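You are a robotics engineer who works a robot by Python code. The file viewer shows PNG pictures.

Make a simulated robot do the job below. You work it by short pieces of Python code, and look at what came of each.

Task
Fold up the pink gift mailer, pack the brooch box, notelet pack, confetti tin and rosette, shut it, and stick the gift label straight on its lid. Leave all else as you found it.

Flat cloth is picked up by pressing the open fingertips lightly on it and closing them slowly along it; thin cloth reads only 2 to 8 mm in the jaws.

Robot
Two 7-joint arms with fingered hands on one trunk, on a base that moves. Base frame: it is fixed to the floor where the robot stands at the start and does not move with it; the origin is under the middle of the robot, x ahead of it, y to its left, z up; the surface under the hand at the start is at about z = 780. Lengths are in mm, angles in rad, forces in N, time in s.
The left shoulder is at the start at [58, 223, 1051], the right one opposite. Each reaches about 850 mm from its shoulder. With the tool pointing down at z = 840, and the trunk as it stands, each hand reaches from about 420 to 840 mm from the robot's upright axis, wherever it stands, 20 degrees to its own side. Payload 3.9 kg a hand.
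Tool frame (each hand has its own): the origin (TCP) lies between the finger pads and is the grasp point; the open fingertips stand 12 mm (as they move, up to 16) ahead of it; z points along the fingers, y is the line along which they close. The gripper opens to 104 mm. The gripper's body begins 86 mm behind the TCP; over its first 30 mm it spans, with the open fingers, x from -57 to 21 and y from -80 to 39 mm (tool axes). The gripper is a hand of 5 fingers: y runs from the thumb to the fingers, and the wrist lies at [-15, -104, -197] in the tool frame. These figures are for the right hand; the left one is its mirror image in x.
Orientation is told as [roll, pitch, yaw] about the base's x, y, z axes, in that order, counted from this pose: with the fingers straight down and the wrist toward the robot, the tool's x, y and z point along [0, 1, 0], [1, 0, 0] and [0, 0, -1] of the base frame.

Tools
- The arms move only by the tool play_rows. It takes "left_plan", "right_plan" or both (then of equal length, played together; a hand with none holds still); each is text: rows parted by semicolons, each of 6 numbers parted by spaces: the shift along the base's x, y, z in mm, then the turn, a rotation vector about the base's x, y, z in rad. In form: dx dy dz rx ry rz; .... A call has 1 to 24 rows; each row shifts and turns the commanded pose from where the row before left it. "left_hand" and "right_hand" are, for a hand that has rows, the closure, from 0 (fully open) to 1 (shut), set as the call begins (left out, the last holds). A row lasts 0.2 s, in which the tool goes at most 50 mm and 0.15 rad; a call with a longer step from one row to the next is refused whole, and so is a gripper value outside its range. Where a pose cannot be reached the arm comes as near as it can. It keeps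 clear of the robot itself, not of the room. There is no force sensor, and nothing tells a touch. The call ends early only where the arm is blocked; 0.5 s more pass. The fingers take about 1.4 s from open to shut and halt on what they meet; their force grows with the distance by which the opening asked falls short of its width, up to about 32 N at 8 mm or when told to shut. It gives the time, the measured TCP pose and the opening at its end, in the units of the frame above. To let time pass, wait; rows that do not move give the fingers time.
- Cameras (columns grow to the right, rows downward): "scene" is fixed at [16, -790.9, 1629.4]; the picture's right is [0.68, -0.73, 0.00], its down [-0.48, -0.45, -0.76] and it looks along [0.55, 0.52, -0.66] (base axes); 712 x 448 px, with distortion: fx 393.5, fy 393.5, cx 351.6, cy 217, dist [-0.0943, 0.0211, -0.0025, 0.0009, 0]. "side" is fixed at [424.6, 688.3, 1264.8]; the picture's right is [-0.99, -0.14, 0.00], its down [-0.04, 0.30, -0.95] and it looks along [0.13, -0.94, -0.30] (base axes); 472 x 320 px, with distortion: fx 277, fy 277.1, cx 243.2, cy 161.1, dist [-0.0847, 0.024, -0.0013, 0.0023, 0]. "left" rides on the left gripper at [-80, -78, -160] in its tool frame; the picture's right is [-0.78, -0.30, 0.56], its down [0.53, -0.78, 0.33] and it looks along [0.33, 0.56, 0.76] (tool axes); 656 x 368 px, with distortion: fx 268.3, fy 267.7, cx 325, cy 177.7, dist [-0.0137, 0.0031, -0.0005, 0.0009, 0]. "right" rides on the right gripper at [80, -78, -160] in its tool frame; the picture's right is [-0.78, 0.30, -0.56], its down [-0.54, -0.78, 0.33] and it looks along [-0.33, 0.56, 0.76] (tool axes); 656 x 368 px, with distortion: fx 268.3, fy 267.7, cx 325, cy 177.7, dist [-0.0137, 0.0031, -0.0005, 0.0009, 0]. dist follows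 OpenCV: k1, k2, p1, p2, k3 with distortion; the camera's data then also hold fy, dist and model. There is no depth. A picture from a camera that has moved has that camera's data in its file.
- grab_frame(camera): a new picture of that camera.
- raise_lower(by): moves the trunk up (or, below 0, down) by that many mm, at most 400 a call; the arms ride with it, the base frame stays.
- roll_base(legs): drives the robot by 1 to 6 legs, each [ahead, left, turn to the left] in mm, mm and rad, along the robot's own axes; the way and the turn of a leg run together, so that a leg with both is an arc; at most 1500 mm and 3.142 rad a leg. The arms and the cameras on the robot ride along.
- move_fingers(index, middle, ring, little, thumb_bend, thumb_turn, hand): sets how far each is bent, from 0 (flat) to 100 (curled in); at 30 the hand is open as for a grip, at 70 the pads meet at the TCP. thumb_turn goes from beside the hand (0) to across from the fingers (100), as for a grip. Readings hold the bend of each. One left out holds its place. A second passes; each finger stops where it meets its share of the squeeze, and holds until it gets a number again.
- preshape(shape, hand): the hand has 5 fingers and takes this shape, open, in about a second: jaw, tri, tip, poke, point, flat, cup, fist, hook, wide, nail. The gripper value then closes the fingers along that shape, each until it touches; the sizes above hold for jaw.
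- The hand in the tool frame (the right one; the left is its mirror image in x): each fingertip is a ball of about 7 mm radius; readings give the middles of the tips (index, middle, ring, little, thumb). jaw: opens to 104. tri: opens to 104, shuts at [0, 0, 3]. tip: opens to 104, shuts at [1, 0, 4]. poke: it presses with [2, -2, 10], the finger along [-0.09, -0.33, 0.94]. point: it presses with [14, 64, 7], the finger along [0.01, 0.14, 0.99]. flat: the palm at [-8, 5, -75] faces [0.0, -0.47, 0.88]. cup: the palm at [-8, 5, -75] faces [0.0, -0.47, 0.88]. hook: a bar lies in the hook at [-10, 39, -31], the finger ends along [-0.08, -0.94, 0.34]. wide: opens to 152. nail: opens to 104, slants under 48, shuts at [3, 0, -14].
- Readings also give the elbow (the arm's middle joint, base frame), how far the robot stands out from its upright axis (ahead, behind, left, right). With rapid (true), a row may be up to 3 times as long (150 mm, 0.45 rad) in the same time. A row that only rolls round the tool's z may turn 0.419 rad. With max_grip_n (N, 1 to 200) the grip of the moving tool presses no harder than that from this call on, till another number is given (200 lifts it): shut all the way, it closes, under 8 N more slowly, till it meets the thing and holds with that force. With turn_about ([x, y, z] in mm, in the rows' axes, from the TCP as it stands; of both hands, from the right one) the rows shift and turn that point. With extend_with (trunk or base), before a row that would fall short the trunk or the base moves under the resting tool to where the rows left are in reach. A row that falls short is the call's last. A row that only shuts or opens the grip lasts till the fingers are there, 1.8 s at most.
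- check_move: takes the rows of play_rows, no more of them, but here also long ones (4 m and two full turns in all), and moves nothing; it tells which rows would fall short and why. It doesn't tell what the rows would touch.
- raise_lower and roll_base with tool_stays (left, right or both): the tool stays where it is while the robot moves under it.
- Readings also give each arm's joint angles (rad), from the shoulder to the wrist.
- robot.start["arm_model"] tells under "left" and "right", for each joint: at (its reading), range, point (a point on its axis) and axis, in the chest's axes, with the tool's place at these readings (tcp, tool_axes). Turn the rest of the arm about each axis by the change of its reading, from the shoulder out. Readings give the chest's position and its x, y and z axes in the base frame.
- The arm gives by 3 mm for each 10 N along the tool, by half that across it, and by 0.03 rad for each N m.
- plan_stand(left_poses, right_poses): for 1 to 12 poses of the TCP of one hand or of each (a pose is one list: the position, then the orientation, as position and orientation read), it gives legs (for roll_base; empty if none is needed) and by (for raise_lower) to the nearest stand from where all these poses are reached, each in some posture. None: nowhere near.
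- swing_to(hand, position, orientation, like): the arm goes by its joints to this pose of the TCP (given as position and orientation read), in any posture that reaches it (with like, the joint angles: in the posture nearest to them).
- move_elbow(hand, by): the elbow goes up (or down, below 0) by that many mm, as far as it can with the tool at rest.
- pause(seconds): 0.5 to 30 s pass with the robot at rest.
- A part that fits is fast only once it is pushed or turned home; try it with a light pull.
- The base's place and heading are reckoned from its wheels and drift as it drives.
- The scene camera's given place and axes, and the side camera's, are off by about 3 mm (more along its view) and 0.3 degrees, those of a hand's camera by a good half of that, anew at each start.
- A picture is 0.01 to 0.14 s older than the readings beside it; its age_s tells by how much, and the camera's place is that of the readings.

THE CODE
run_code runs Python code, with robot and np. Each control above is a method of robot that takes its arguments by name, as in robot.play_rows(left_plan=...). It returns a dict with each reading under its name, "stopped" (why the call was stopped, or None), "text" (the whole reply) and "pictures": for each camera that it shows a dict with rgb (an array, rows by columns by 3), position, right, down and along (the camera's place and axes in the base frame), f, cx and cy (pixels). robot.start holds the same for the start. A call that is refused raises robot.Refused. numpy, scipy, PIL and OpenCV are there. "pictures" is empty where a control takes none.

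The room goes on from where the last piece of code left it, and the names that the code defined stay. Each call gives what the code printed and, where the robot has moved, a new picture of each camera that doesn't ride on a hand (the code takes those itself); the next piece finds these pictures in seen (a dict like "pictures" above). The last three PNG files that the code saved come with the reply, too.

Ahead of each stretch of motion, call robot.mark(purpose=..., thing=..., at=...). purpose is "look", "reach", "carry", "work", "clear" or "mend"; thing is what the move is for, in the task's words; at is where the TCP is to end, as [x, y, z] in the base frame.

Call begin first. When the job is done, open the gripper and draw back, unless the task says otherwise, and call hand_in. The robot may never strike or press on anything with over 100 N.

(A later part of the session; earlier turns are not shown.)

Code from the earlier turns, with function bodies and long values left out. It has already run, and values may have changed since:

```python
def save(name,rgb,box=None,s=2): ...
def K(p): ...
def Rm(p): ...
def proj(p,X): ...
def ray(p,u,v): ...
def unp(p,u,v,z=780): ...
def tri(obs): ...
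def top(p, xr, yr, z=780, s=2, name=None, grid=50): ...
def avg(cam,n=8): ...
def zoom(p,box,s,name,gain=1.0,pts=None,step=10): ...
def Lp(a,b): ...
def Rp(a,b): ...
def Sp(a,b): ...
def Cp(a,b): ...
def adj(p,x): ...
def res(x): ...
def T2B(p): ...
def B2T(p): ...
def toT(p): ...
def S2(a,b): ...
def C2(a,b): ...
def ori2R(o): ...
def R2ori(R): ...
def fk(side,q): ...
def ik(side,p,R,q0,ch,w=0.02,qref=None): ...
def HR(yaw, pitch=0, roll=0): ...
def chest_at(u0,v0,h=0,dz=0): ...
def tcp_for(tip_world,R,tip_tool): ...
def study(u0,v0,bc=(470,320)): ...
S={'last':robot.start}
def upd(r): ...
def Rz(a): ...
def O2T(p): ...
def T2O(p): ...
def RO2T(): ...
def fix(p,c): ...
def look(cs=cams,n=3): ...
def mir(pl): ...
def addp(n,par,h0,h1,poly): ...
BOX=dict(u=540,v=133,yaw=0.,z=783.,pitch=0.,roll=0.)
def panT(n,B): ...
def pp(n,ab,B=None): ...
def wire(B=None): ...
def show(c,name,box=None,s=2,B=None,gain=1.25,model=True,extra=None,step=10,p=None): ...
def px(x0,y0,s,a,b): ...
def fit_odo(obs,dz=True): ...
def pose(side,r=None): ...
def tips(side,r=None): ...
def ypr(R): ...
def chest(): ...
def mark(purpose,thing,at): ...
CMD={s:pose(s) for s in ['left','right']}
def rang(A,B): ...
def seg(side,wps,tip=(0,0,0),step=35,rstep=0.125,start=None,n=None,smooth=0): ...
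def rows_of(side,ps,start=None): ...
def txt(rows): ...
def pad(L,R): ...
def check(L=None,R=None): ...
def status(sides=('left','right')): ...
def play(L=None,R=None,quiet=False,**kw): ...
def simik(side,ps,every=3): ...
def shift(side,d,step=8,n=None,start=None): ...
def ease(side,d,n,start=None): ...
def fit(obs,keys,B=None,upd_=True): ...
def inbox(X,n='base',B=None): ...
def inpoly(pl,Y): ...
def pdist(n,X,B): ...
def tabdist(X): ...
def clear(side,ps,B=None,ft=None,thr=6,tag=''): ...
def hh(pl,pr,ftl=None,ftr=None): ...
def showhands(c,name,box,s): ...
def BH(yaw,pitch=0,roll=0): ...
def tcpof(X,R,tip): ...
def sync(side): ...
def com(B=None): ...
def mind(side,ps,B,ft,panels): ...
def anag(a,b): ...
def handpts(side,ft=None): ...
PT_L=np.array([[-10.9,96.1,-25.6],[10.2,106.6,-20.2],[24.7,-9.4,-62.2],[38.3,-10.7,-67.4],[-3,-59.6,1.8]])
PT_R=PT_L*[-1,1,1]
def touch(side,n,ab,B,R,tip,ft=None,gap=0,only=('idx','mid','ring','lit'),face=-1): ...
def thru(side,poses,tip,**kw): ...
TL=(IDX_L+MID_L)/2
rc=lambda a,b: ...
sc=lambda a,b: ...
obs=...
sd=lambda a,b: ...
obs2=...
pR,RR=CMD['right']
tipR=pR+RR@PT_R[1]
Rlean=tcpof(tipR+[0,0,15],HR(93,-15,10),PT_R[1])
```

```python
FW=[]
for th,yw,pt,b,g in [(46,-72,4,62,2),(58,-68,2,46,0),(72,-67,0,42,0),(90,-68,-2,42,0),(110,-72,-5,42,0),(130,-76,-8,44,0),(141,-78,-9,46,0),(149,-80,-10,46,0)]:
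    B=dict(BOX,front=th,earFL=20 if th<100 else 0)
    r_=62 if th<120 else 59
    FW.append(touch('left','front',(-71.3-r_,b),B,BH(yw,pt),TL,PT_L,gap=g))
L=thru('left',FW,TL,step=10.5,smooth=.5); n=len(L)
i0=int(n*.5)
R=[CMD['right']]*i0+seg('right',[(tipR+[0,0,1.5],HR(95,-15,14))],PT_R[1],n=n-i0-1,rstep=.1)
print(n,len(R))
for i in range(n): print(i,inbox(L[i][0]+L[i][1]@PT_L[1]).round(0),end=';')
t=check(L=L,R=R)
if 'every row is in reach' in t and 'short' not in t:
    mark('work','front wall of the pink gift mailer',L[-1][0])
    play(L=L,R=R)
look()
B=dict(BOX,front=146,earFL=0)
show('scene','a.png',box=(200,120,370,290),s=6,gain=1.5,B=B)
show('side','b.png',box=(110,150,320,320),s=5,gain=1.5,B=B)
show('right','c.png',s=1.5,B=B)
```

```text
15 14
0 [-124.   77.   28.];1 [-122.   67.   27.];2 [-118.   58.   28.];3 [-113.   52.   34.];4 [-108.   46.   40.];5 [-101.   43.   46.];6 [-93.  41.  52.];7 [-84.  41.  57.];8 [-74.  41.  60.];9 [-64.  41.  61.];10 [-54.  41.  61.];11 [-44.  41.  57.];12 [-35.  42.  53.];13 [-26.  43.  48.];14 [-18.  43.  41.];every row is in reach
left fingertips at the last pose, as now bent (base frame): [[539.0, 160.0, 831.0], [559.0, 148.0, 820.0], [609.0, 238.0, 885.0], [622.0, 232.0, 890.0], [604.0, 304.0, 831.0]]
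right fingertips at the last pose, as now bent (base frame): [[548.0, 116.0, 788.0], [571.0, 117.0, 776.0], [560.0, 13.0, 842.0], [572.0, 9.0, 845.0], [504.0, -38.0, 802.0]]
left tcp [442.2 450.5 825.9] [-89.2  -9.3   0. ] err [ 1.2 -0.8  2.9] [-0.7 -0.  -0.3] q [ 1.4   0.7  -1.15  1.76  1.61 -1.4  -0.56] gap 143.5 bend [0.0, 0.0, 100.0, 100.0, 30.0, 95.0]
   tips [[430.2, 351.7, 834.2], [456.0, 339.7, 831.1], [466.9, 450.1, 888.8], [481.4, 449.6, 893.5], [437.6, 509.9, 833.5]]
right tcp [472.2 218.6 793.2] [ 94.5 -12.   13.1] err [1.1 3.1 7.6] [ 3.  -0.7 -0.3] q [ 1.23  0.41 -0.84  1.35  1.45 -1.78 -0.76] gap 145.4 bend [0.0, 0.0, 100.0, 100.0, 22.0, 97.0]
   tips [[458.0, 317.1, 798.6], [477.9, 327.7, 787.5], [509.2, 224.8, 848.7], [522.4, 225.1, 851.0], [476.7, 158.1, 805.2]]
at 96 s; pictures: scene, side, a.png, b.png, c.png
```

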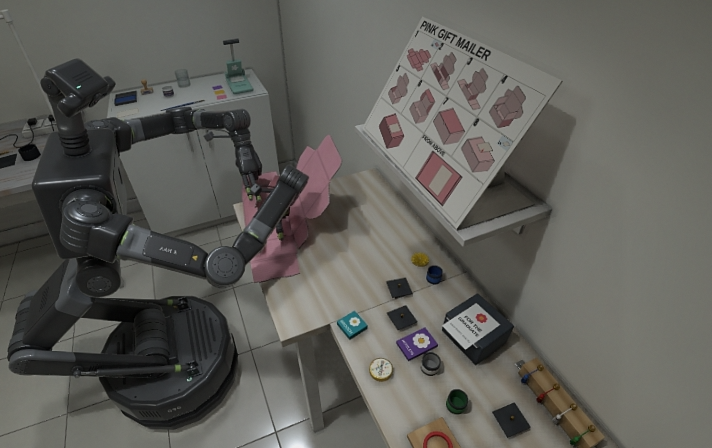

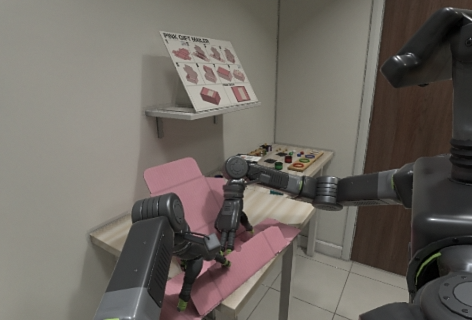

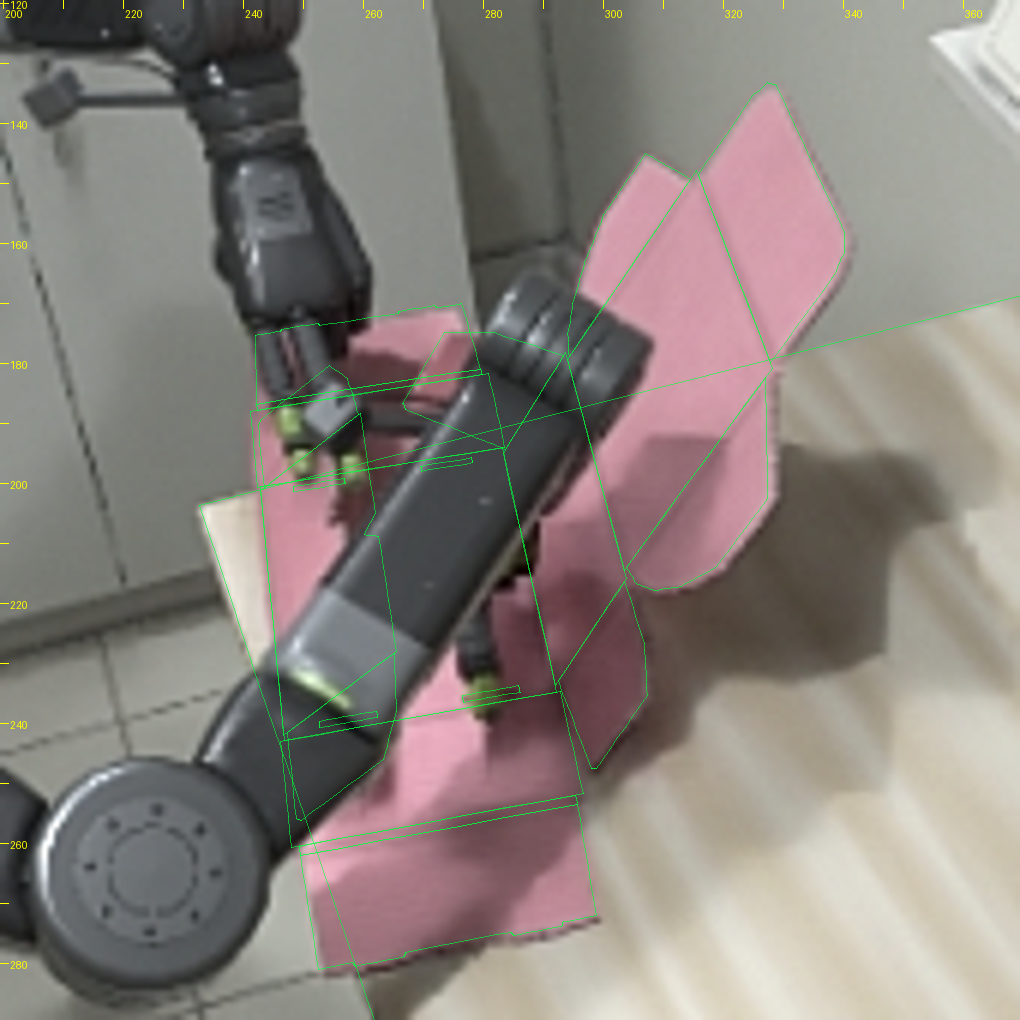

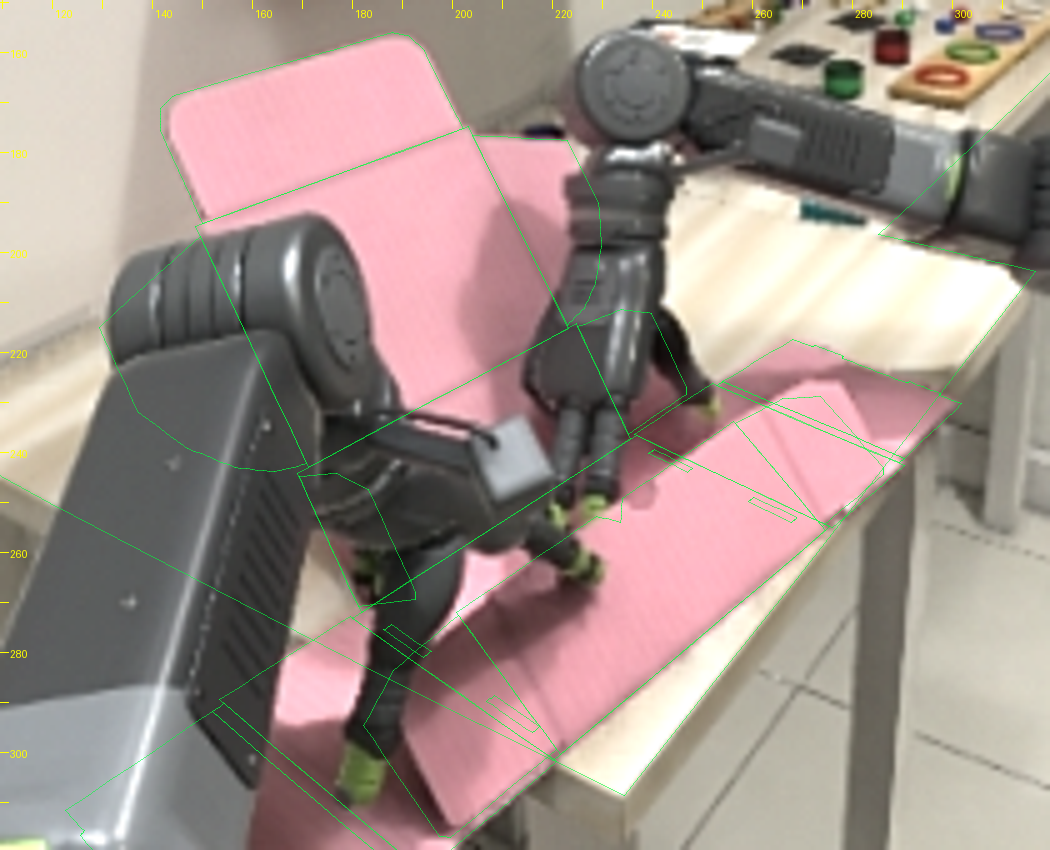

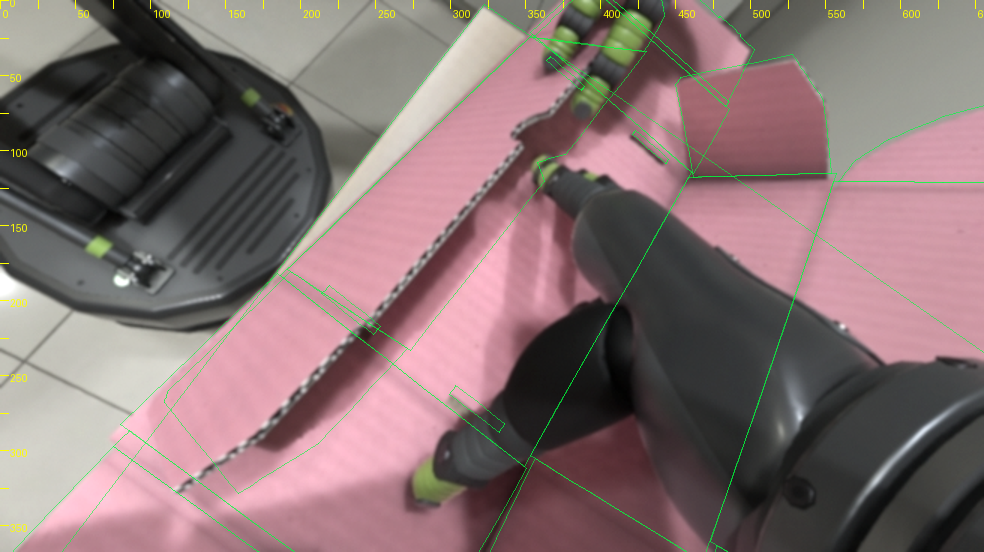

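```python
rc=lambda a,b:px(0,0,1.5,a,b)
obs=[('right',rc(268,432),'front',(-149.5,-105.5)),('right',rc(521,148),'front',(-149.5,-10)),('right',rc(178,490),'earFR',(-132,-172.5)),('right',rc(110,440),'outR',(-73,-187)),('right',rc(452,402),'base',(26,-102)),('right',rc(634,133),'base',(26,102)),('right',rc(666,163),'base',(49,102)),('right',rc(828,178),'back',(148,104)),
('side',sd(562,745),'base',(-71.3,105.5)),('side',sd(832,521),'base',(-71.3,-105.5)),('side',sd(452,826),'earFL',(-77,172.5)),('side',sd(405,742),'earFL',(-132,172.5)),('side',sd(838,381),'earFR',(-132,-172.5)),('side',sd(757,412),'front',(-149.5,-105.5)),('side',sd(793,338),'inR',(66,-269)),
('scene',sc(598,918),'inR',(66,-269)),('scene',sc(322,975),'inR',(-66,-269))]
BOX.update(front=130,earFL=0)
fit(obs,['u','v','yaw','front','back','earFL','earFR'])
show('right','c.png',s=1.5)
show('left','b.png',s=1.5)
print([inbox(t,'front').round(0) for t in tips('left')],[inbox(t).round(0) for t in tips('left')],[inbox(t).round(0) for t in tips('right')])
```

```text
{'u': 462.8, 'v': 292.8, 'yaw': -8.4, 'front': 130.3, 'back': 54.5, 'earFL': -0.7, 'earFR': -1.2} res [68.8, -67.0, 3.4, -0.4, -0.3, 5.2, -1.1, -0.8, 0.3, 0.4, -0.8, 3.4, -4.9, -1.9, 1.3, 0.0, 2.1, 0.9, -0.1, 0.9, 1.0, 0.9, -2.4, -6.1, 0.9, -0.2, 0.6, -2.0, 0.3, -0.3, 0.5, 0.6, 0.1, 0.4]
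[array([-130.,   53.,  -10.]), array([-145.,   45.,   13.]), array([-186.,  156.,  -28.]), array([-199.,  158.,  -21.]), array([-119.,  211.,  -21.])] [array([-41.,  53.,  51.]), array([-14.,  45.,  48.]), array([-19., 156., 106.]), array([ -5., 158., 110.]), array([-57., 211.,  50.])] [array([-8., 23., 16.]), array([10., 37.,  4.]), array([ 56., -61.,  66.]), array([ 69., -58.,  68.]), array([  33., -131.,   22.])]
at 96 s; pictures: c.png, b.png
```

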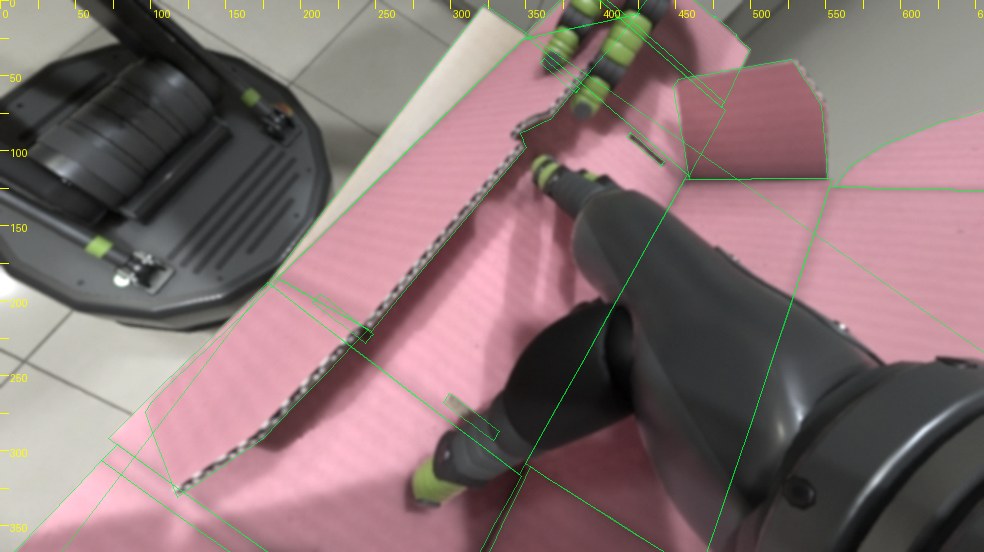

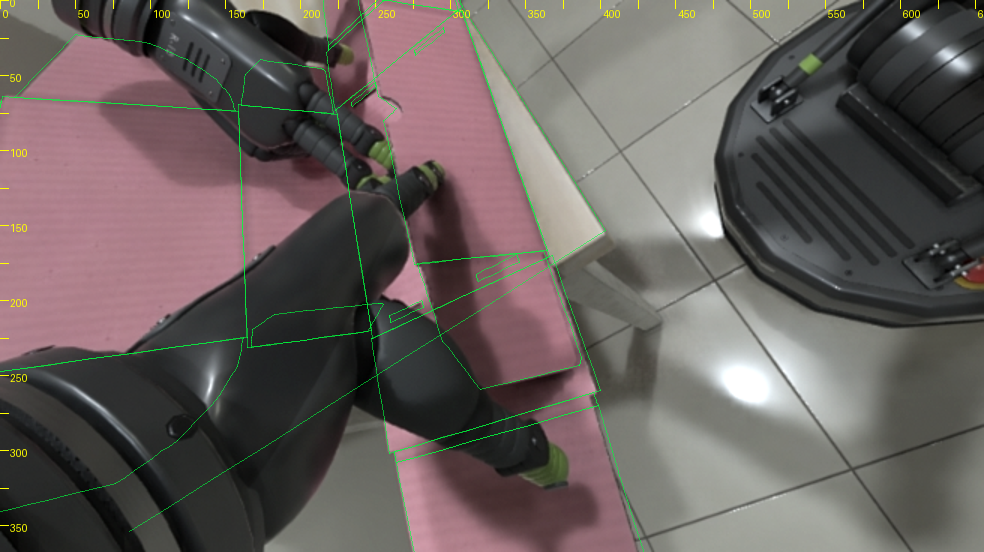

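```python
Rb=panT('base',BOX)[0]
Rl=(pose('right'))
EF=[]
for ph,th,yw,pt,h,r_ in [(0,72,-80,-12,34,42),(25,76,-82,-12,34,42),(50,78,-84,-12,32,43),(75,76,-86,-12,30,44),(100,70,-88,-14,30,44),(125,64,-90,-16,30,44),(145,60,-90,-18,30,44),(162,58,-90,-20,30,44)]:
    B=dict(BOX,front=th,earFL=ph)
    ps=touch('left','earFL',(-71.3-h,105.5+r_),B,BH(yw,pt),TL,PT_L); EF.append(ps)
    clear('left',ps,B,PT_L,thr=12,tag=f'{ph} {ps[0].round(0)} TL {inbox(ps[0]+ps[1]@TL).round(0)} {[inbox(ps[0]+ps[1]@t,"earFL",B).round(0).tolist() for t in PT_L[:2]]} {hh(ps,Rl,PT_L,PT_R)}')
```

```text
0 [380. 558. 807.] TL [-103.  147.   25.] [[-112.0, 150.0, -32.0], [-98.0, 145.0, -13.0]] midTIP-idxTIP 134 | earFL:midP 0o
25 [408. 558. 815.] TL [-79. 151.  33.] [[-112.0, 146.0, -29.0], [-99.0, 149.0, -8.0]] midTIP-midTIP 124 | earFL:midTIP 0o
50 [433. 549. 818.] TL [-56. 146.  36.] [[-109.0, 143.0, -26.0], [-97.0, 154.0, -8.0]] midTIP-midTIP 109 | earFL:midTIP 0o
75 [450. 531. 820.] TL [-41. 130.  39.] [[-108.0, 141.0, -20.0], [-95.0, 158.0, -8.0]] midTIP-midTIP 89 | earFL:midTIP 0o
100 [452. 509. 829.] TL [-39. 108.  44.] [[-109.0, 140.0, -13.0], [-94.0, 159.0, -8.0]] midTIP-midTIP 71 | earFL:midTIP 0o
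125 [444. 489. 834.] TL [-47.  88.  45.] [[-110.0, 141.0, -8.0], [-93.0, 158.0, -10.0]] midTIP-idxTIP 57 | earFL:idxTIP 0o
145 [434. 479. 836.] TL [-56.  76.  43.] [[-110.0, 142.0, -8.0], [-92.0, 157.0, -15.0]] midTIP-idxTIP 52 | earFL:idxTIP 0o
162 [424. 471. 835.] TL [-65.  68.  39.] [[-111.0, 144.0, -8.0], [-92.0, 155.0, -18.0]] midTIP-idxTIP 51 | front:idxTIP 12i; earFL:idxTIP 0o
at 96 s; pictures: none, as the robot has not moved
```

```python
p0,Rc=CMD['left']
L1=ease('left',Rb@[15,0,-16],3)
mark('work','front wall of the pink gift mailer',L1[-1][0])
play(L=L1)
look(('right','side'))
show('right','a.png',s=1.5,B=dict(BOX,front=143))
ti=PT_L[0]
wp=[(pp('base',(-43,56,54)),BH(-80,-10)),(pp('base',(-68,70,68)),BH(-78,-10)),(pp('base',(-100,90,72)),BH(-78,-10)),(pp('base',(-135,122,52)),BH(-78,-11))]
B=dict(BOX,front=62,earFL=0); h0=touch('left','earFL',(-71.3-34,105.5+42),B,BH(-79,-12),TL,PT_L,gap=4)
wp.append((h0[0]+h0[1]@ti,h0[1]))
L2=seg('left',wp,ti,step=19,smooth=.5)
print(len(L2),[inbox(p+R@ti).round(0).tolist() for p,R in L2])
mark('reach','front-left ear of the pink gift mailer',L2[-1][0])
play(L=L2)
look()
B=dict(BOX,front=70)
show('right','b.png',s=1.5,B=B)
show('left','c.png',s=1.5,B=B)
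```

```text
left tcp [454.9 450.4 810.3] [-89.9  -8.3   0. ] err [-0.9  1.3  3.3] [-1.7 -0.  -1. ] q [ 1.37  0.68 -1.15  1.69  1.6  -1.37 -0.63] gap 150.9 bend [0.0, 1.0, 100.0, 100.0, 30.0, 95.0]
   tips [[443.3, 344.9, 829.7], [467.6, 343.7, 814.4], [479.6, 450.9, 873.2], [494.1, 450.3, 877.9], [451.0, 510.0, 816.8]]
right tcp [470.  218.5 792. ] [ 94.4 -12.4  12.9] err [-1.1  2.9  6.4] [ 2.6 -0.9 -0.3] q [ 1.23  0.41 -0.84  1.35  1.45 -1.78 -0.76] gap 145.4 bend [0.0, 0.0, 100.0, 100.0, 22.0, 97.0]
   tips [[455.9, 317.0, 796.6], [477.5, 328.8, 788.2], [506.8, 225.0, 847.6], [520.0, 225.3, 849.9], [474.5, 158.0, 804.5]]
Traceback (most recent call last):
  File "code67", line 10, in <module>
    B=dict(BOX,front=62,earFL=0); h0=touch('left','earFL',(-71.3-34,105.5+42),B,BH(-79,-12),TL,PT_L,gap=4)
                                     ~~~~~^^^^^^^^^^^^^^^^^^^^^^^^^^^^^^^^^^^^^^^^^^^^^^^^^^^^^^^^^^^^^^^^
  File "code42", line 12, in touch
    H,r,nm=handpts(side,ft); k=np.array([x.startswith(only) for x in nm]); H=H[k]; r=r[k]
           ~~~~~~~^^^^^^^^^
  File "code42", line 4, in handpts
    H,r,nm=_hp(side,ft); r=r.copy()
           ~~~^^^^^^^^^
  File "code23", line 16, in handpts
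    x=min((D*D+l1*l1-l2*l2)/(2*D),l1); h=np.sqrt(max(l1*l1-x*x,0))
               ~~^~~
TypeError: can't multiply sequence by non-int of type 'tuple'
at 98 s; pictures: scene, side, a.png
```

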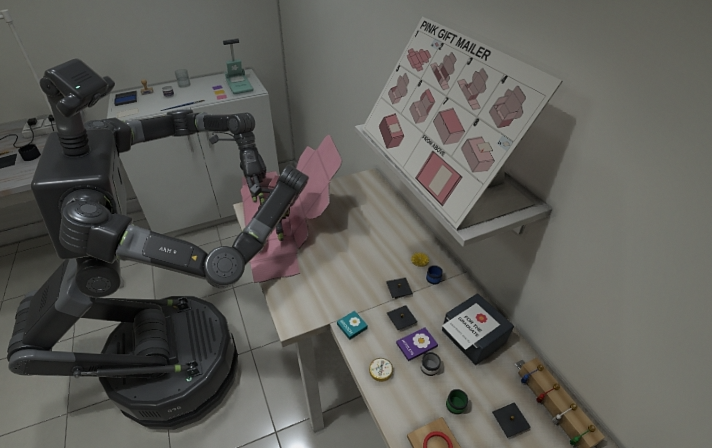

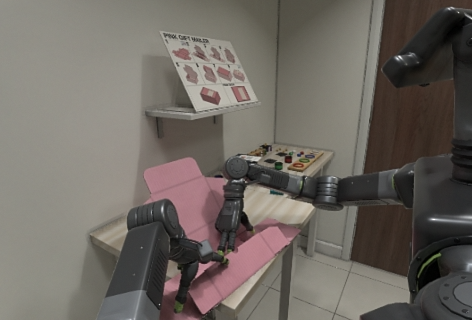

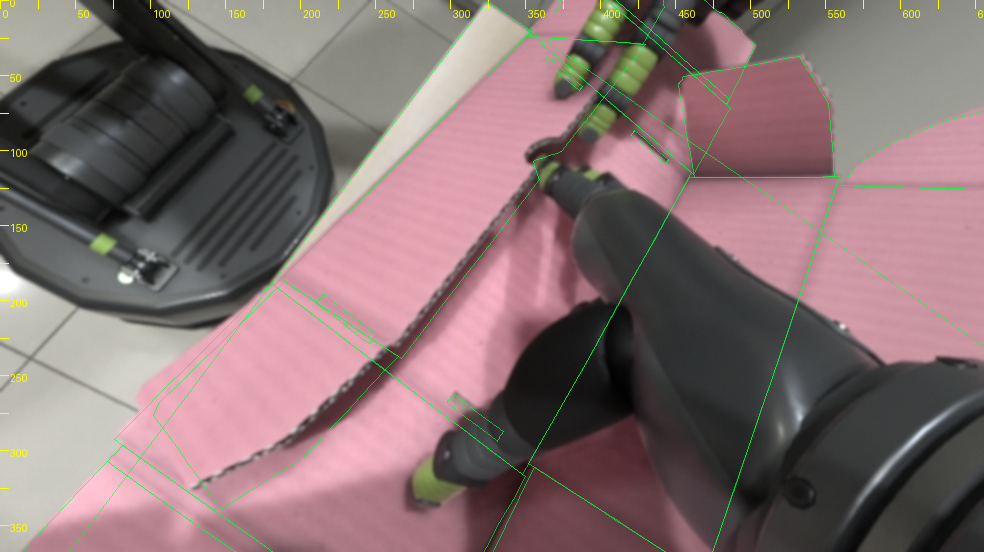

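```python
L1=[48,50,50,45.5]
ti=PT_L[0]
wp=[(pp('base',(-43,57,57)),BH(-80,-10)),(pp('base',(-64,68,79)),BH(-79,-10)),(pp('base',(-86,86,98)),BH(-78,-10)),(pp('base',(-122,110,94)),BH(-78,-10)),(pp('base',(-141,138,60)),BH(-78,-11))]
B=dict(BOX,front=62,earFL=0); h0=touch('left','earFL',(-71.3-34,105.5+42),B,BH(-79,-12),TL,PT_L,gap=4)
wp.append((h0[0]+h0[1]@ti,h0[1]))
Lr=seg('left',wp,ti,step=21,smooth=.5)
for p,R in Lr: clear('left',(p,R),dict(BOX,front=66),PT_L,thr=5,tag=str(inbox(p+R@ti).round(0)))
mark('reach','front-left ear of the pink gift mailer',Lr[-1][0])
play(L=Lr)
look()
B=dict(BOX,front=70)
show('right','b.png',s=1.5,B=B)
show('left','c.png',s=1.5,B=B)
show('side','a.png',box=(110,150,320,320),s=5,gain=1.5,B=B)
```

```text
[-36.  56.  48.] | 
[-48.  60.  62.] | 
[-61.  67.  76.] | 
[-73.  76.  87.] | 
[-87.  86.  96.] | 
[-102.   97.   96.] | 
[-118.  108.   94.] | 
[-128.  119.   83.] | front:midTIP 2o; earFL:midTIP -0o
[-136.  130.   69.] | earFL:midD 4o
[-138.  139.   54.] | 
[-132.  145.   37.] | 
[-126.  150.   19.] | 
left tcp [369.1 560.4 797.3] [-87.2 -11.9  -0.2] err [2.5 1.1 0.2] [-0.1  0.2  0.2] q [ 1.24  1.09 -1.09  2.04  1.65 -1.34 -0.65] gap 143.7 bend [0.0, 0.0, 100.0, 100.0, 30.0, 95.0]
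   tips [[361.9, 460.5, 802.9], [385.4, 453.2, 794.1], [394.1, 557.9, 860.0], [408.7, 557.8, 864.6], [362.5, 619.2, 807.6]]
right tcp [470.1 219.7 792.9] [ 95.3 -12.3  13.3] err [-1.1  4.1  7.3] [ 2.7 -0.4  0.4] q [ 1.23  0.4  -0.85  1.34  1.45 -1.79 -0.77] gap 146.3 bend [0.0, 0.0, 100.0, 100.0, 22.0, 97.0]
   tips [[455.3, 318.9, 798.2], [475.1, 331.1, 788.5], [507.2, 226.6, 848.2], [520.4, 227.1, 850.4], [475.4, 159.3, 805.3]]
at 101 s; pictures: scene, side, b.png, c.png, a.png
```

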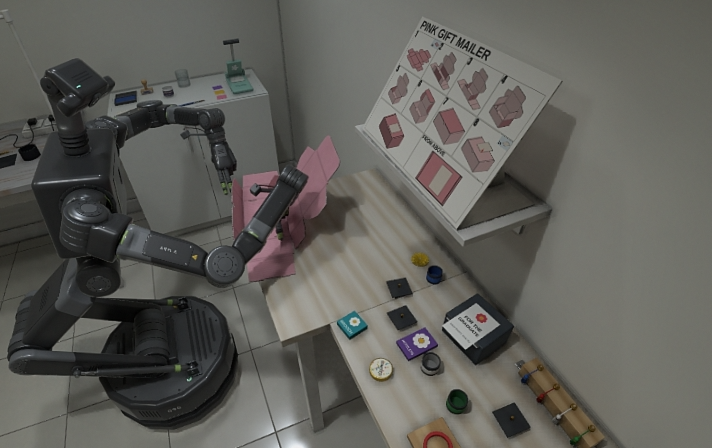

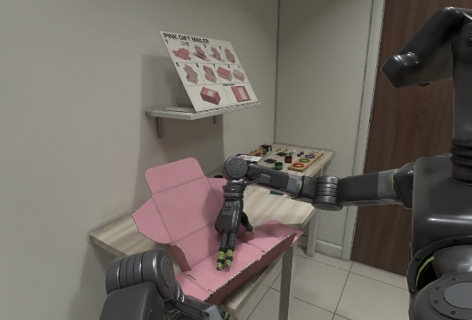

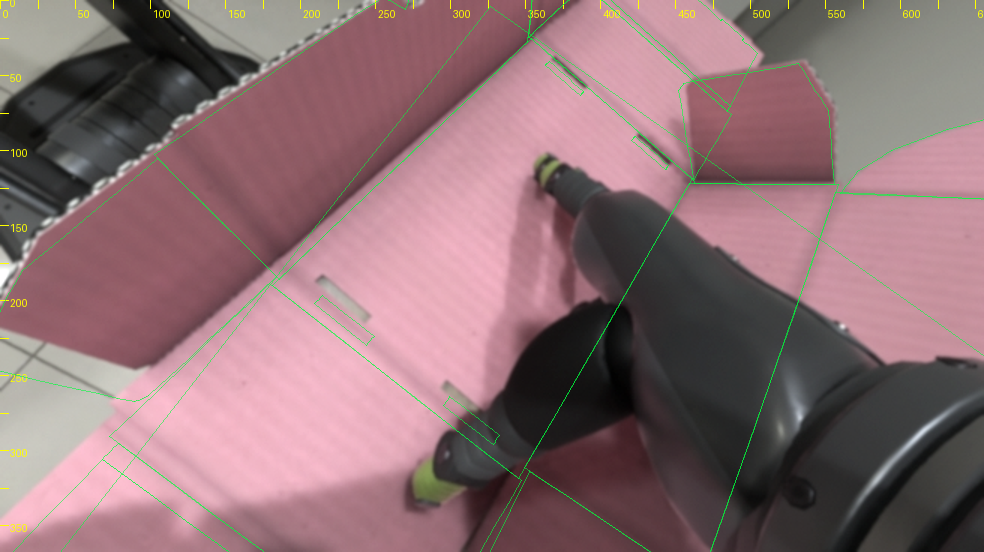

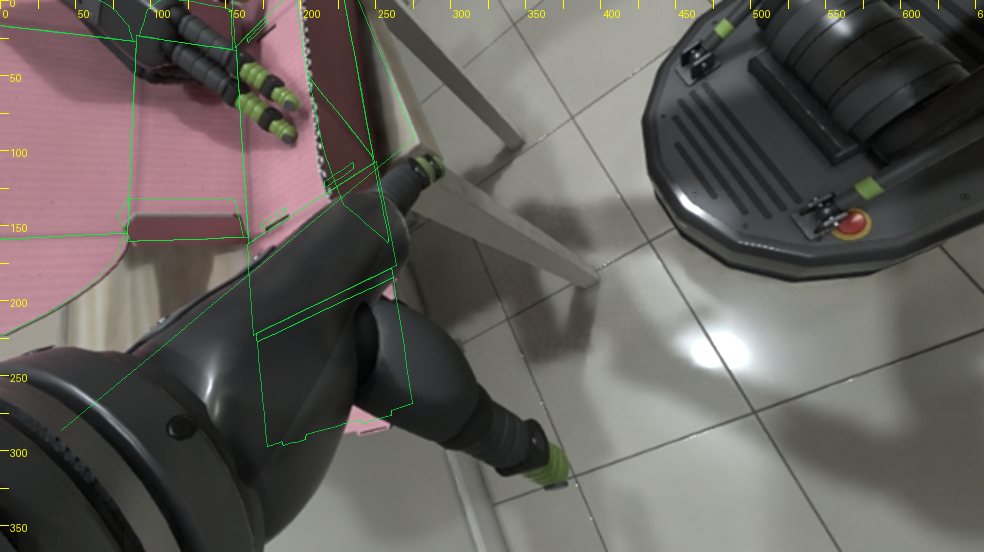

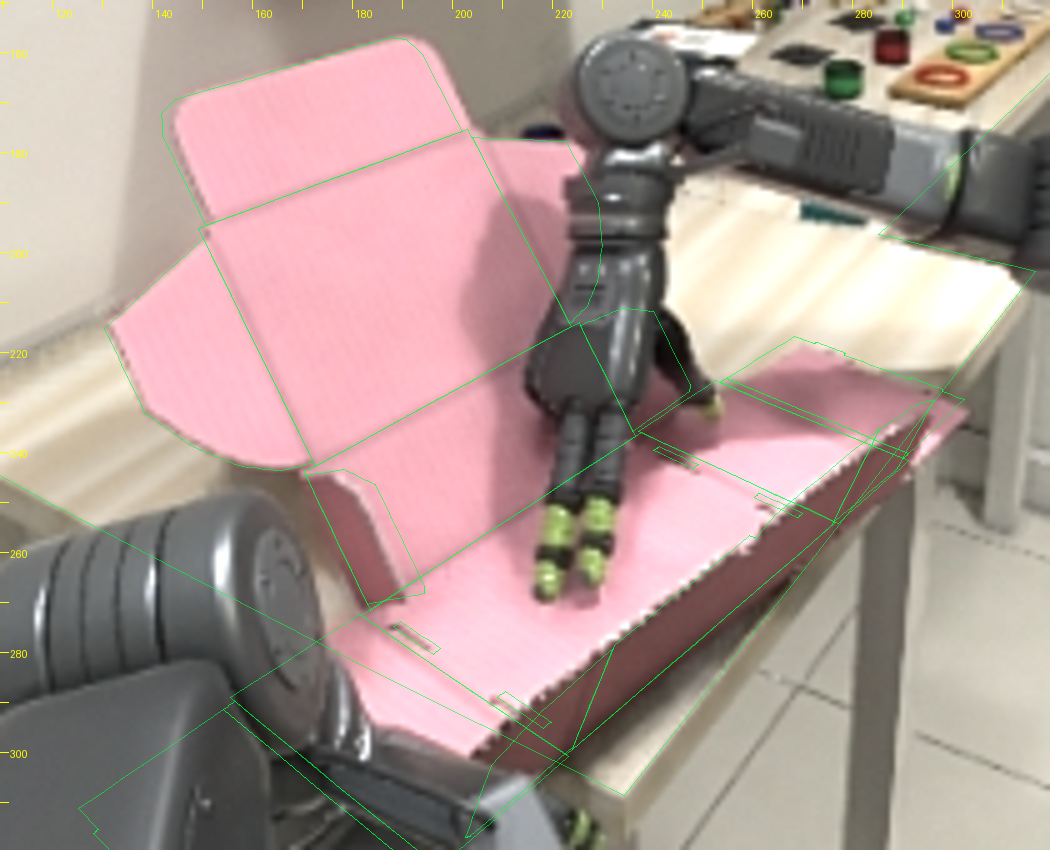

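```python
obs=[('right',rc(320,278),'base',(-49,-102)),('right',rc(367,318),'base',(-26,-102)),('right',rc(446,384),'base',(26,-102)),('right',rc(553,58),'base',(-49,102)),('right',rc(586,86),'base',(-26,102)),('right',rc(639,134),'base',(26,102)),('right',rc(670,163),'base',(49,102)),('right',rc(834,183),'back',(148,104)),('right',rc(113,402),'outR',(-73,-187)),('right',rc(142,368),'earFR',(-76,-171)),('right',rc(160,150),'front',(-149.5,-105.5)),('right',rc(807,62),'earBL',(131,172.5)),
('side',sd(206,228),'lid',(288,94)),('side',sd(470,130),'lid',(288,-94)),('side',sd(308,468),'back',(149,100)),('side',sd(797,345),'inR',(66,-269)),('side',sd(970,408),'inR',(-66,-269)),('side',sd(612,648),'front',(-149.5,105.5))]
BOX.update(front=70,earFL=0)
fit(obs,['u','v','yaw','front','back','earBL','lid'])
EF=[]
for ph,th,yw,pt,h,r_ in [(0,70,-80,-12,32,44),(25,75,-82,-12,32,44),(50,77,-84,-12,30,45),(75,75,-86,-12,28,47),(100,69,-88,-14,26,50),(125,62,-90,-16,24,52),(145,57,-90,-18,23,52),(163,54,-90,-20,23,52)]:
    B=dict(BOX,front=th,earFL=ph)
    ps=touch('left','earFL',(-71.3-h,105.5+r_),B,BH(yw,pt),TL,PT_L); EF.append(ps)
    clear('left',ps,B,PT_L,thr=10,tag=f'{ph} TL {inbox(ps[0]+ps[1]@TL).round(0)} {[inbox(ps[0]+ps[1]@t,"earFL",B).round(0).tolist() for t in PT_L[:2]]} {hh(ps,pose("right"),PT_L,PT_R)}')
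Lr=thru('left',EF,TL,step=14,smooth=.5); print(len(Lr))
t=check(L=Lr)
```

```text
{'u': 459.6, 'v': 299.7, 'yaw': -9.7, 'front': 69.8, 'back': 51.7, 'earBL': 87.0, 'lid': 3.1} res [3.4, 3.5, -2.3, -1.8, 2.0, 1.7, 1.2, 0.9, -3.4, -2.2, -0.1, 0.5, -3.9, -3.6, 0.7, 0.3, -1.4, 1.7, -0.3, 0.1, 1.1, -19.3, -0.2, -0.1, -0.2, -0.2, 0.3, 0.4, -0.8, 1.3, 1.3, -0.3, 0.5, 0.5, -1.6, 2.3]
0 TL [-105.  149.   22.] [[-111.0, 152.0, -33.0], [-96.0, 147.0, -15.0]] midTIP-idxTIP 142 | earFL:midP 0o
25 TL [-77. 153.  32.] [[-110.0, 148.0, -28.0], [-97.0, 151.0, -8.0]] midTIP-midTIP 129 | earFL:midTIP 0o
50 TL [-55. 147.  35.] [[-107.0, 145.0, -26.0], [-95.0, 156.0, -8.0]] midTIP-midTIP 114 | earFL:midTIP 0o
75 TL [-38. 131.  38.] [[-106.0, 144.0, -20.0], [-93.0, 161.0, -8.0]] midTIP-midTIP 94 | earFL:midTIP 0o
100 TL [-33. 107.  43.] [[-105.0, 146.0, -13.0], [-90.0, 165.0, -8.0]] midTIP-midTIP 72 | earFL:midTIP 0o
125 TL [-40.  83.  44.] [[-104.0, 149.0, -8.0], [-87.0, 166.0, -10.0]] midTIP-idxTIP 55 | earFL:idxTIP 0o
145 TL [-51.  69.  40.] [[-104.0, 150.0, -8.0], [-85.0, 165.0, -14.0]] midTIP-idxTIP 48 | earFL:idxTIP 0o
163 TL [-63.  59.  35.] [[-104.0, 152.0, -8.0], [-85.0, 163.0, -17.0]] midTIP-idxTIP 47 | earFL:idxTIP 0o
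13
every row is in reach
left fingertips at the last pose, as now bent (base frame): [[517.0, 194.0, 821.0], [532.0, 175.0, 812.0], [594.0, 248.0, 892.0], [605.0, 239.0, 897.0], [606.0, 322.0, 849.0]]
at 101 s; pictures: scene, side
```

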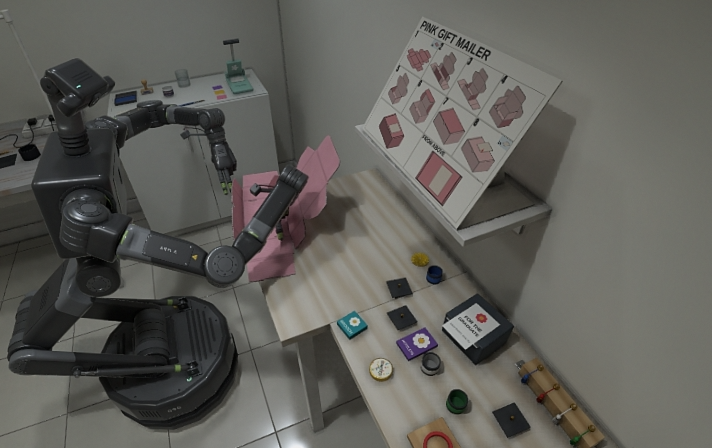

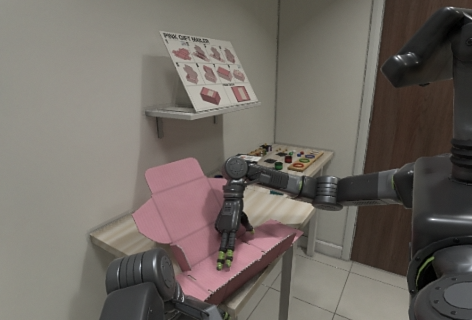

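```python
Rr_=seg('right',[(tipR+[0,0,1.5],HR(92,-15,-7))],PT_R[1],n=3,rstep=.13)
Lr=thru('left',EF[:1],TL,n=3)+thru('left',EF[1:],TL,step=14,smooth=.5,start=EF[0])
mark('work','front-left ear of the pink gift mailer',Lr[-1][0])
play(L=Lr,R=Rr_)
look()
B=dict(BOX,front=56,earFL=160)
show('right','b.png',s=1.5,B=B)
show('left','c.png',s=1.5,B=B)
show('scene','a.png',box=(200,120,370,290),s=6,gain=1.5,B=B)
```

```text
left tcp [426.  472.2 831. ] [-99.6 -19.9   0.2] err [0.6 1.8 0.3] [-0.1 -0.1  0.1] q [ 1.47  0.67 -1.21  1.8   1.58 -1.56 -0.65] gap 145.4 bend [0.0, 0.0, 100.0, 100.0, 30.0, 95.0]
   tips [[395.8, 374.7, 822.3], [419.4, 362.5, 814.8], [448.1, 456.0, 892.8], [462.2, 452.1, 897.3], [431.8, 529.1, 849.4]]
right tcp [471.1 220.1 788.2] [ 92.3 -12.2  -7.5] err [-1.6  4.9  6.6] [ 2.8 -0.4  0.5] q [ 1.12  0.54 -0.83  1.71  1.28 -1.58 -0.77] gap 145.0 bend [0.0, 0.0, 100.0, 100.0, 22.0, 97.0]
   tips [[452.1, 318.9, 790.0], [475.6, 329.5, 787.5], [486.4, 226.2, 853.1], [498.1, 226.9, 859.8], [473.7, 159.5, 800.4]]
at 104 s; pictures: scene, side, b.png, c.png, a.png
```

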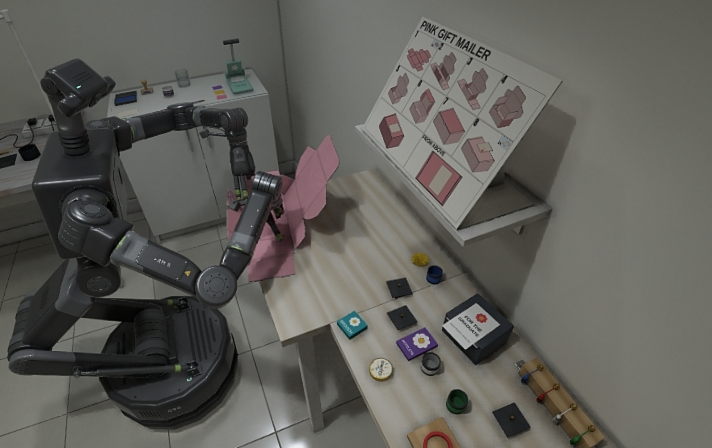

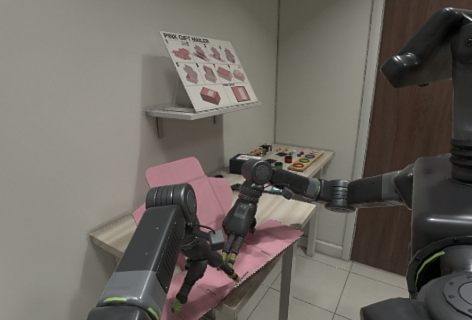

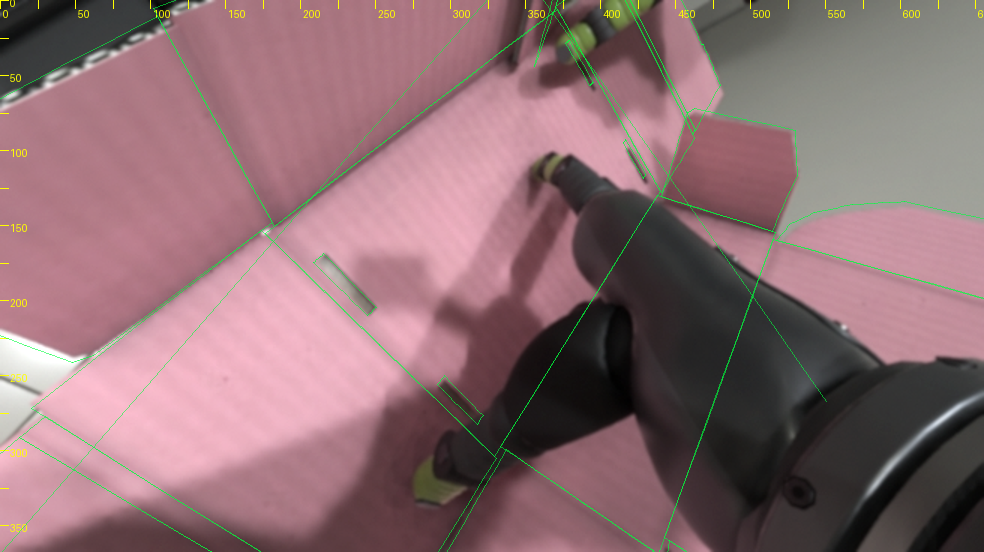

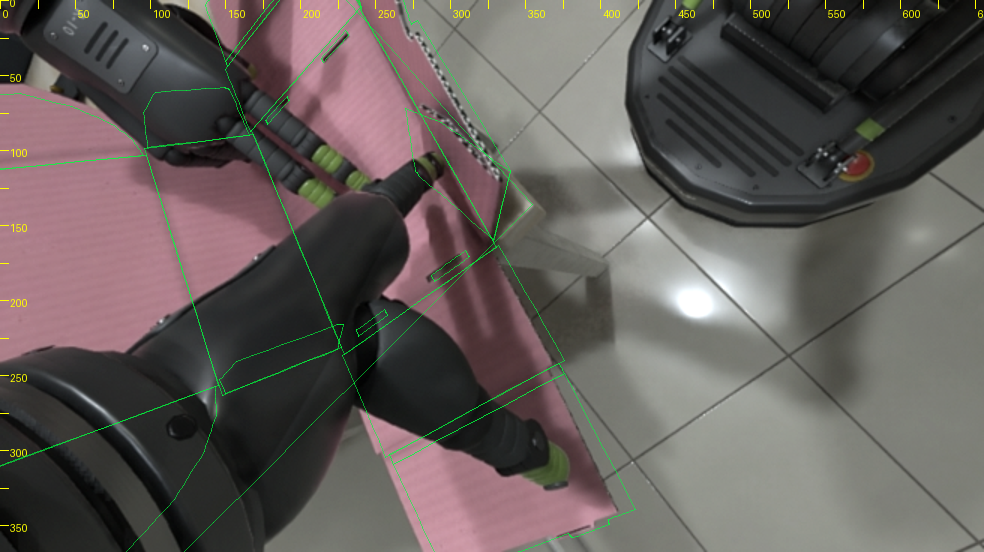

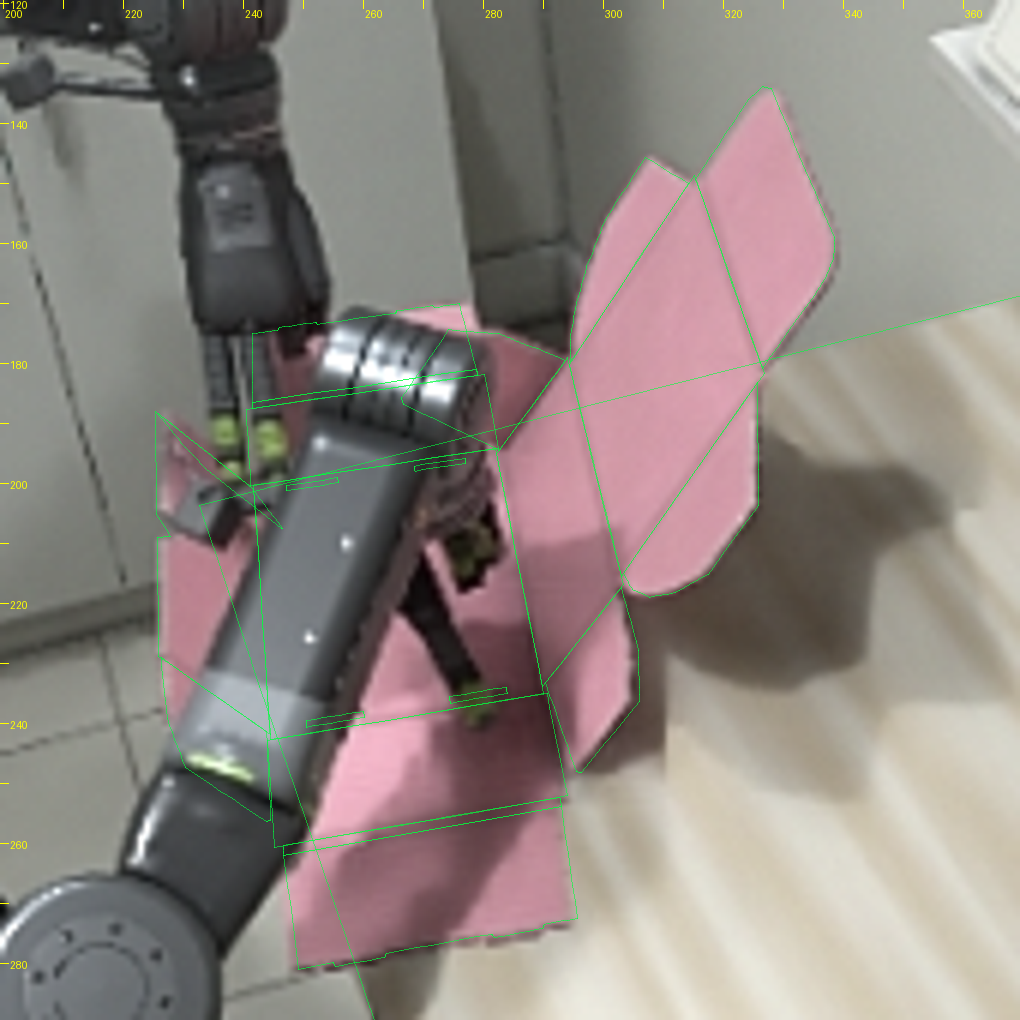

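```python
BOX.update(front=59,earFL=167,earBL=87,back=52,lid=1)
Bup=dict(BOX,front=90,back=90,lid=0,earFL=85)
ftR=np.array(S['last']['right_fingertips']); print(ftR)
for yw,pt,rl in ((92,-12.2,-7),(84,-9,-7),(82,-9,-9),(80,-9,-10)):
    R=HR(yw,pt,rl); p=tcpof(tipR*[1,1,0]+[0,0,788],R,PT_R[1])
    print(yw,pt,rl,[inbox(p[0]+R@t).round(0).tolist() for t in ftR])
    clear('right',p,Bup,ftR,thr=15)
# reach of the V grip
for psi,pt,rl in ((0,5,-78),(-15,5,-78),(-30,5,-78),(10,5,-78)):
    ps=(pp('base',(0,100,45)),BH(psi,pt,rl)); Lr=seg('left',[(pp('base',(-10,230,90)),BH(psi-20,0,-45)),ps])
    print(psi,len(Lr)); simik('left',Lr,every=50)
print({k:(v['range'] if isinstance(v,dict) and 'range' in v else None) for k,v in enumerate(robot.start['arm_model']['left']['joints'])} if 'joints' in robot.start['arm_model']['left'] else robot.start['arm_model']['left'].keys())
```

```text
[[ 11.8  96.9 -24.5]
 [-11.8 106.8 -21. ]
 [-23.9  -8.4 -62. ]
 [-36.3  -9.6 -67. ]
 [  0.  -61.9   0.9]]
92 -12.2 -7 [[-7.0, 13.0, 9.0], [14.0, 27.0, 6.0], [42.0, -73.0, 71.0], [53.0, -70.0, 78.0], [40.0, -141.0, 19.0]]
 | base:midTIP -2i; back:litP -0i; lid:palm -3i; tuck:wrist 10i; dustR:wrist -6i; outR:thumbTIP 10i; TABLE:midTIP 1
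84 -9 -7 [[-9.0, 16.0, 8.0], [14.0, 27.0, 6.0], [28.0, -79.0, 66.0], [40.0, -79.0, 72.0], [16.0, -143.0, 9.0]]
 | base:midTIP -2i; back:litP 9i; lid:litP 10i; dustR:palm 13i; outR:thumbTIP 1i; TABLE:midTIP 1
82 -9 -9 [[-9.0, 17.0, 7.0], [14.0, 27.0, 6.0], [23.0, -80.0, 66.0], [34.0, -80.0, 73.0], [11.0, -143.0, 9.0]]
 | base:midTIP -2i; back:litP 14i; lid:litP 14i; outR:thumbTIP 0i; TABLE:midTIP 1
80 -9 -10 [[-10.0, 17.0, 7.0], [14.0, 27.0, 6.0], [18.0, -80.0, 66.0], [30.0, -80.0, 73.0], [5.0, -143.0, 9.0]]
 | base:midTIP -2i; outR:thumbTIP 0i; TABLE:midTIP 1
0 18
0 [ 1.46  0.68 -1.18  1.75  1.63 -1.54 -0.6 ] 0.0 elbow [282. 755. 984.] wrist [ 457.  517. 1052.]
17 [ 0.72  0.81 -0.84  1.75  2.2  -0.4   0.08] 0.0 elbow [161. 790. 856.] wrist [405. 609. 845.]
-15 17
0 [ 1.46  0.68 -1.19  1.73  1.64 -1.55 -0.62] 0.0 elbow [284. 753. 984.] wrist [ 461.  517. 1052.]
16 [ 0.85  0.72 -0.85  1.51  2.36 -0.79 -0.09] 0.0 elbow [196. 767. 859.] wrist [462. 621. 845.]
-30 15
0 [ 1.46  0.67 -1.18  1.71  1.65 -1.57 -0.63] 0.0 elbow [285. 751. 985.] wrist [ 466.  517. 1052.]
14 [ 0.99  0.59 -0.9   1.22  2.41 -1.16 -0.19] 0.0 elbow [240. 731. 869.] wrist [520. 617. 845.]
10 20
0 [ 1.46  0.69 -1.19  1.76  1.62 -1.54 -0.6 ] 0.0 elbow [282. 755. 984.] wrist [ 455.  516. 1052.]
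19 [ 0.78  0.9  -1.02  1.89  1.87 -0.06  0.47] 0.0 elbow [159. 809. 879.] wrist [369. 594. 845.]
dict_keys(['at', 'range', 'point', 'axis', 'slides', 'tcp', 'tool_axes'])
at 104 s; pictures: none, as the robot has not moved
```

```python
rel=[]
for ph,th,yw,pt,h,r_ in [(140,60,-90,-18,24,52),(112,60,-88,-15,26,50),(85,60,-85,-13,28,48),(66,60,-82,-12,30,46)]:
    rel.append(touch('left','earFL',(-71.3-h,105.5+r_),dict(BOX,front=th,earFL=ph),BH(yw,pt),TL,PT_L))
Bq=dict(BOX,front=60,earFL=83)
rel.append(tcpof(pp('base',(-100,142,44)),BH(-76,-7),TL))
rel.append(tcpof(pp('base',(-134,116,44)),BH(-70,-2),TL))
psh=[touch('left','front',(-71.3-60,b),dict(BOX,front=th,earFL=83),BH(yw,pt),TL,PT_L,gap=g) for th,b,yw,pt,g in [(60,84,-67,0,3),(75,74,-67,0,0),(93,72,-68,-2,0)]]
La=thru('left',rel+psh[:1],TL,step=21,smooth=.5); Lb=thru('left',psh[1:],TL,step=11,start=psh[0])
for i,p in enumerate(La[3:]): clear('left',p,Bq,PT_L,thr=6,tag=str(inbox(p[0]+p[1]@TL).round(0)))
Rr_=seg('right',[(tipR+[0,0,2.0],HR(81,-11,-9))],PT_R[1],n=5)
print(len(La),len(Lb))
mark('work','front wall of the pink gift mailer',Lb[-1][0])
play(L=La+Lb,R=Rr_)
look()
B=dict(BOX,front=91,earFL=84)
show('right','b.png',s=1.5,B=B)
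show('left','c.png',s=1.5,B=B)
show('side','a.png',box=(110,150,320,320),s=5,gain=1.5,B=B)
```

```text
[-48. 126.  46.] | earFL:midTIP 3o
[-62. 137.  44.] | 
[-81. 140.  44.] | 
[-99. 140.  44.] | 
[-116.  130.   44.] | 
[-129.  118.   44.] | 
[-127.  102.   43.] | 
[-119.   84.   42.] | front:midD 3o; earFL:midD 3o
11 4
left tcp [364.9 484.8 822.7] [-77.7  -1.8  -0.1] err [ 1.4 -0.5 -1.9] [-0.2  0.1 -0. ] q [ 1.25  1.03 -1.09  2.14  1.58 -1.17 -0.33] gap 143.3 bend [1.0, 3.0, 100.0, 100.0, 30.0, 95.0]
   tips [[374.4, 388.0, 844.6], [395.9, 386.0, 834.1], [387.5, 497.4, 885.1], [401.7, 500.4, 889.8], [348.5, 542.6, 822.5]]
right tcp [452.4 221.4 782.5] [81.7 -8.5 -9.6] err [-0.3  3.8  8.2] [ 2.4 -0.9  0.8] q [ 1.01  0.6  -0.79  1.86  1.18 -1.48 -0.56] gap 145.0 bend [0.0, 0.0, 100.0, 100.0, 28.0, 96.0]
   tips [[451.1, 320.3, 790.1], [475.5, 328.5, 787.7], [465.7, 220.8, 848.1], [477.0, 219.0, 855.2], [442.3, 160.2, 790.4]]
at 109 s; pictures: scene, side, b.png, c.png, a.png
```

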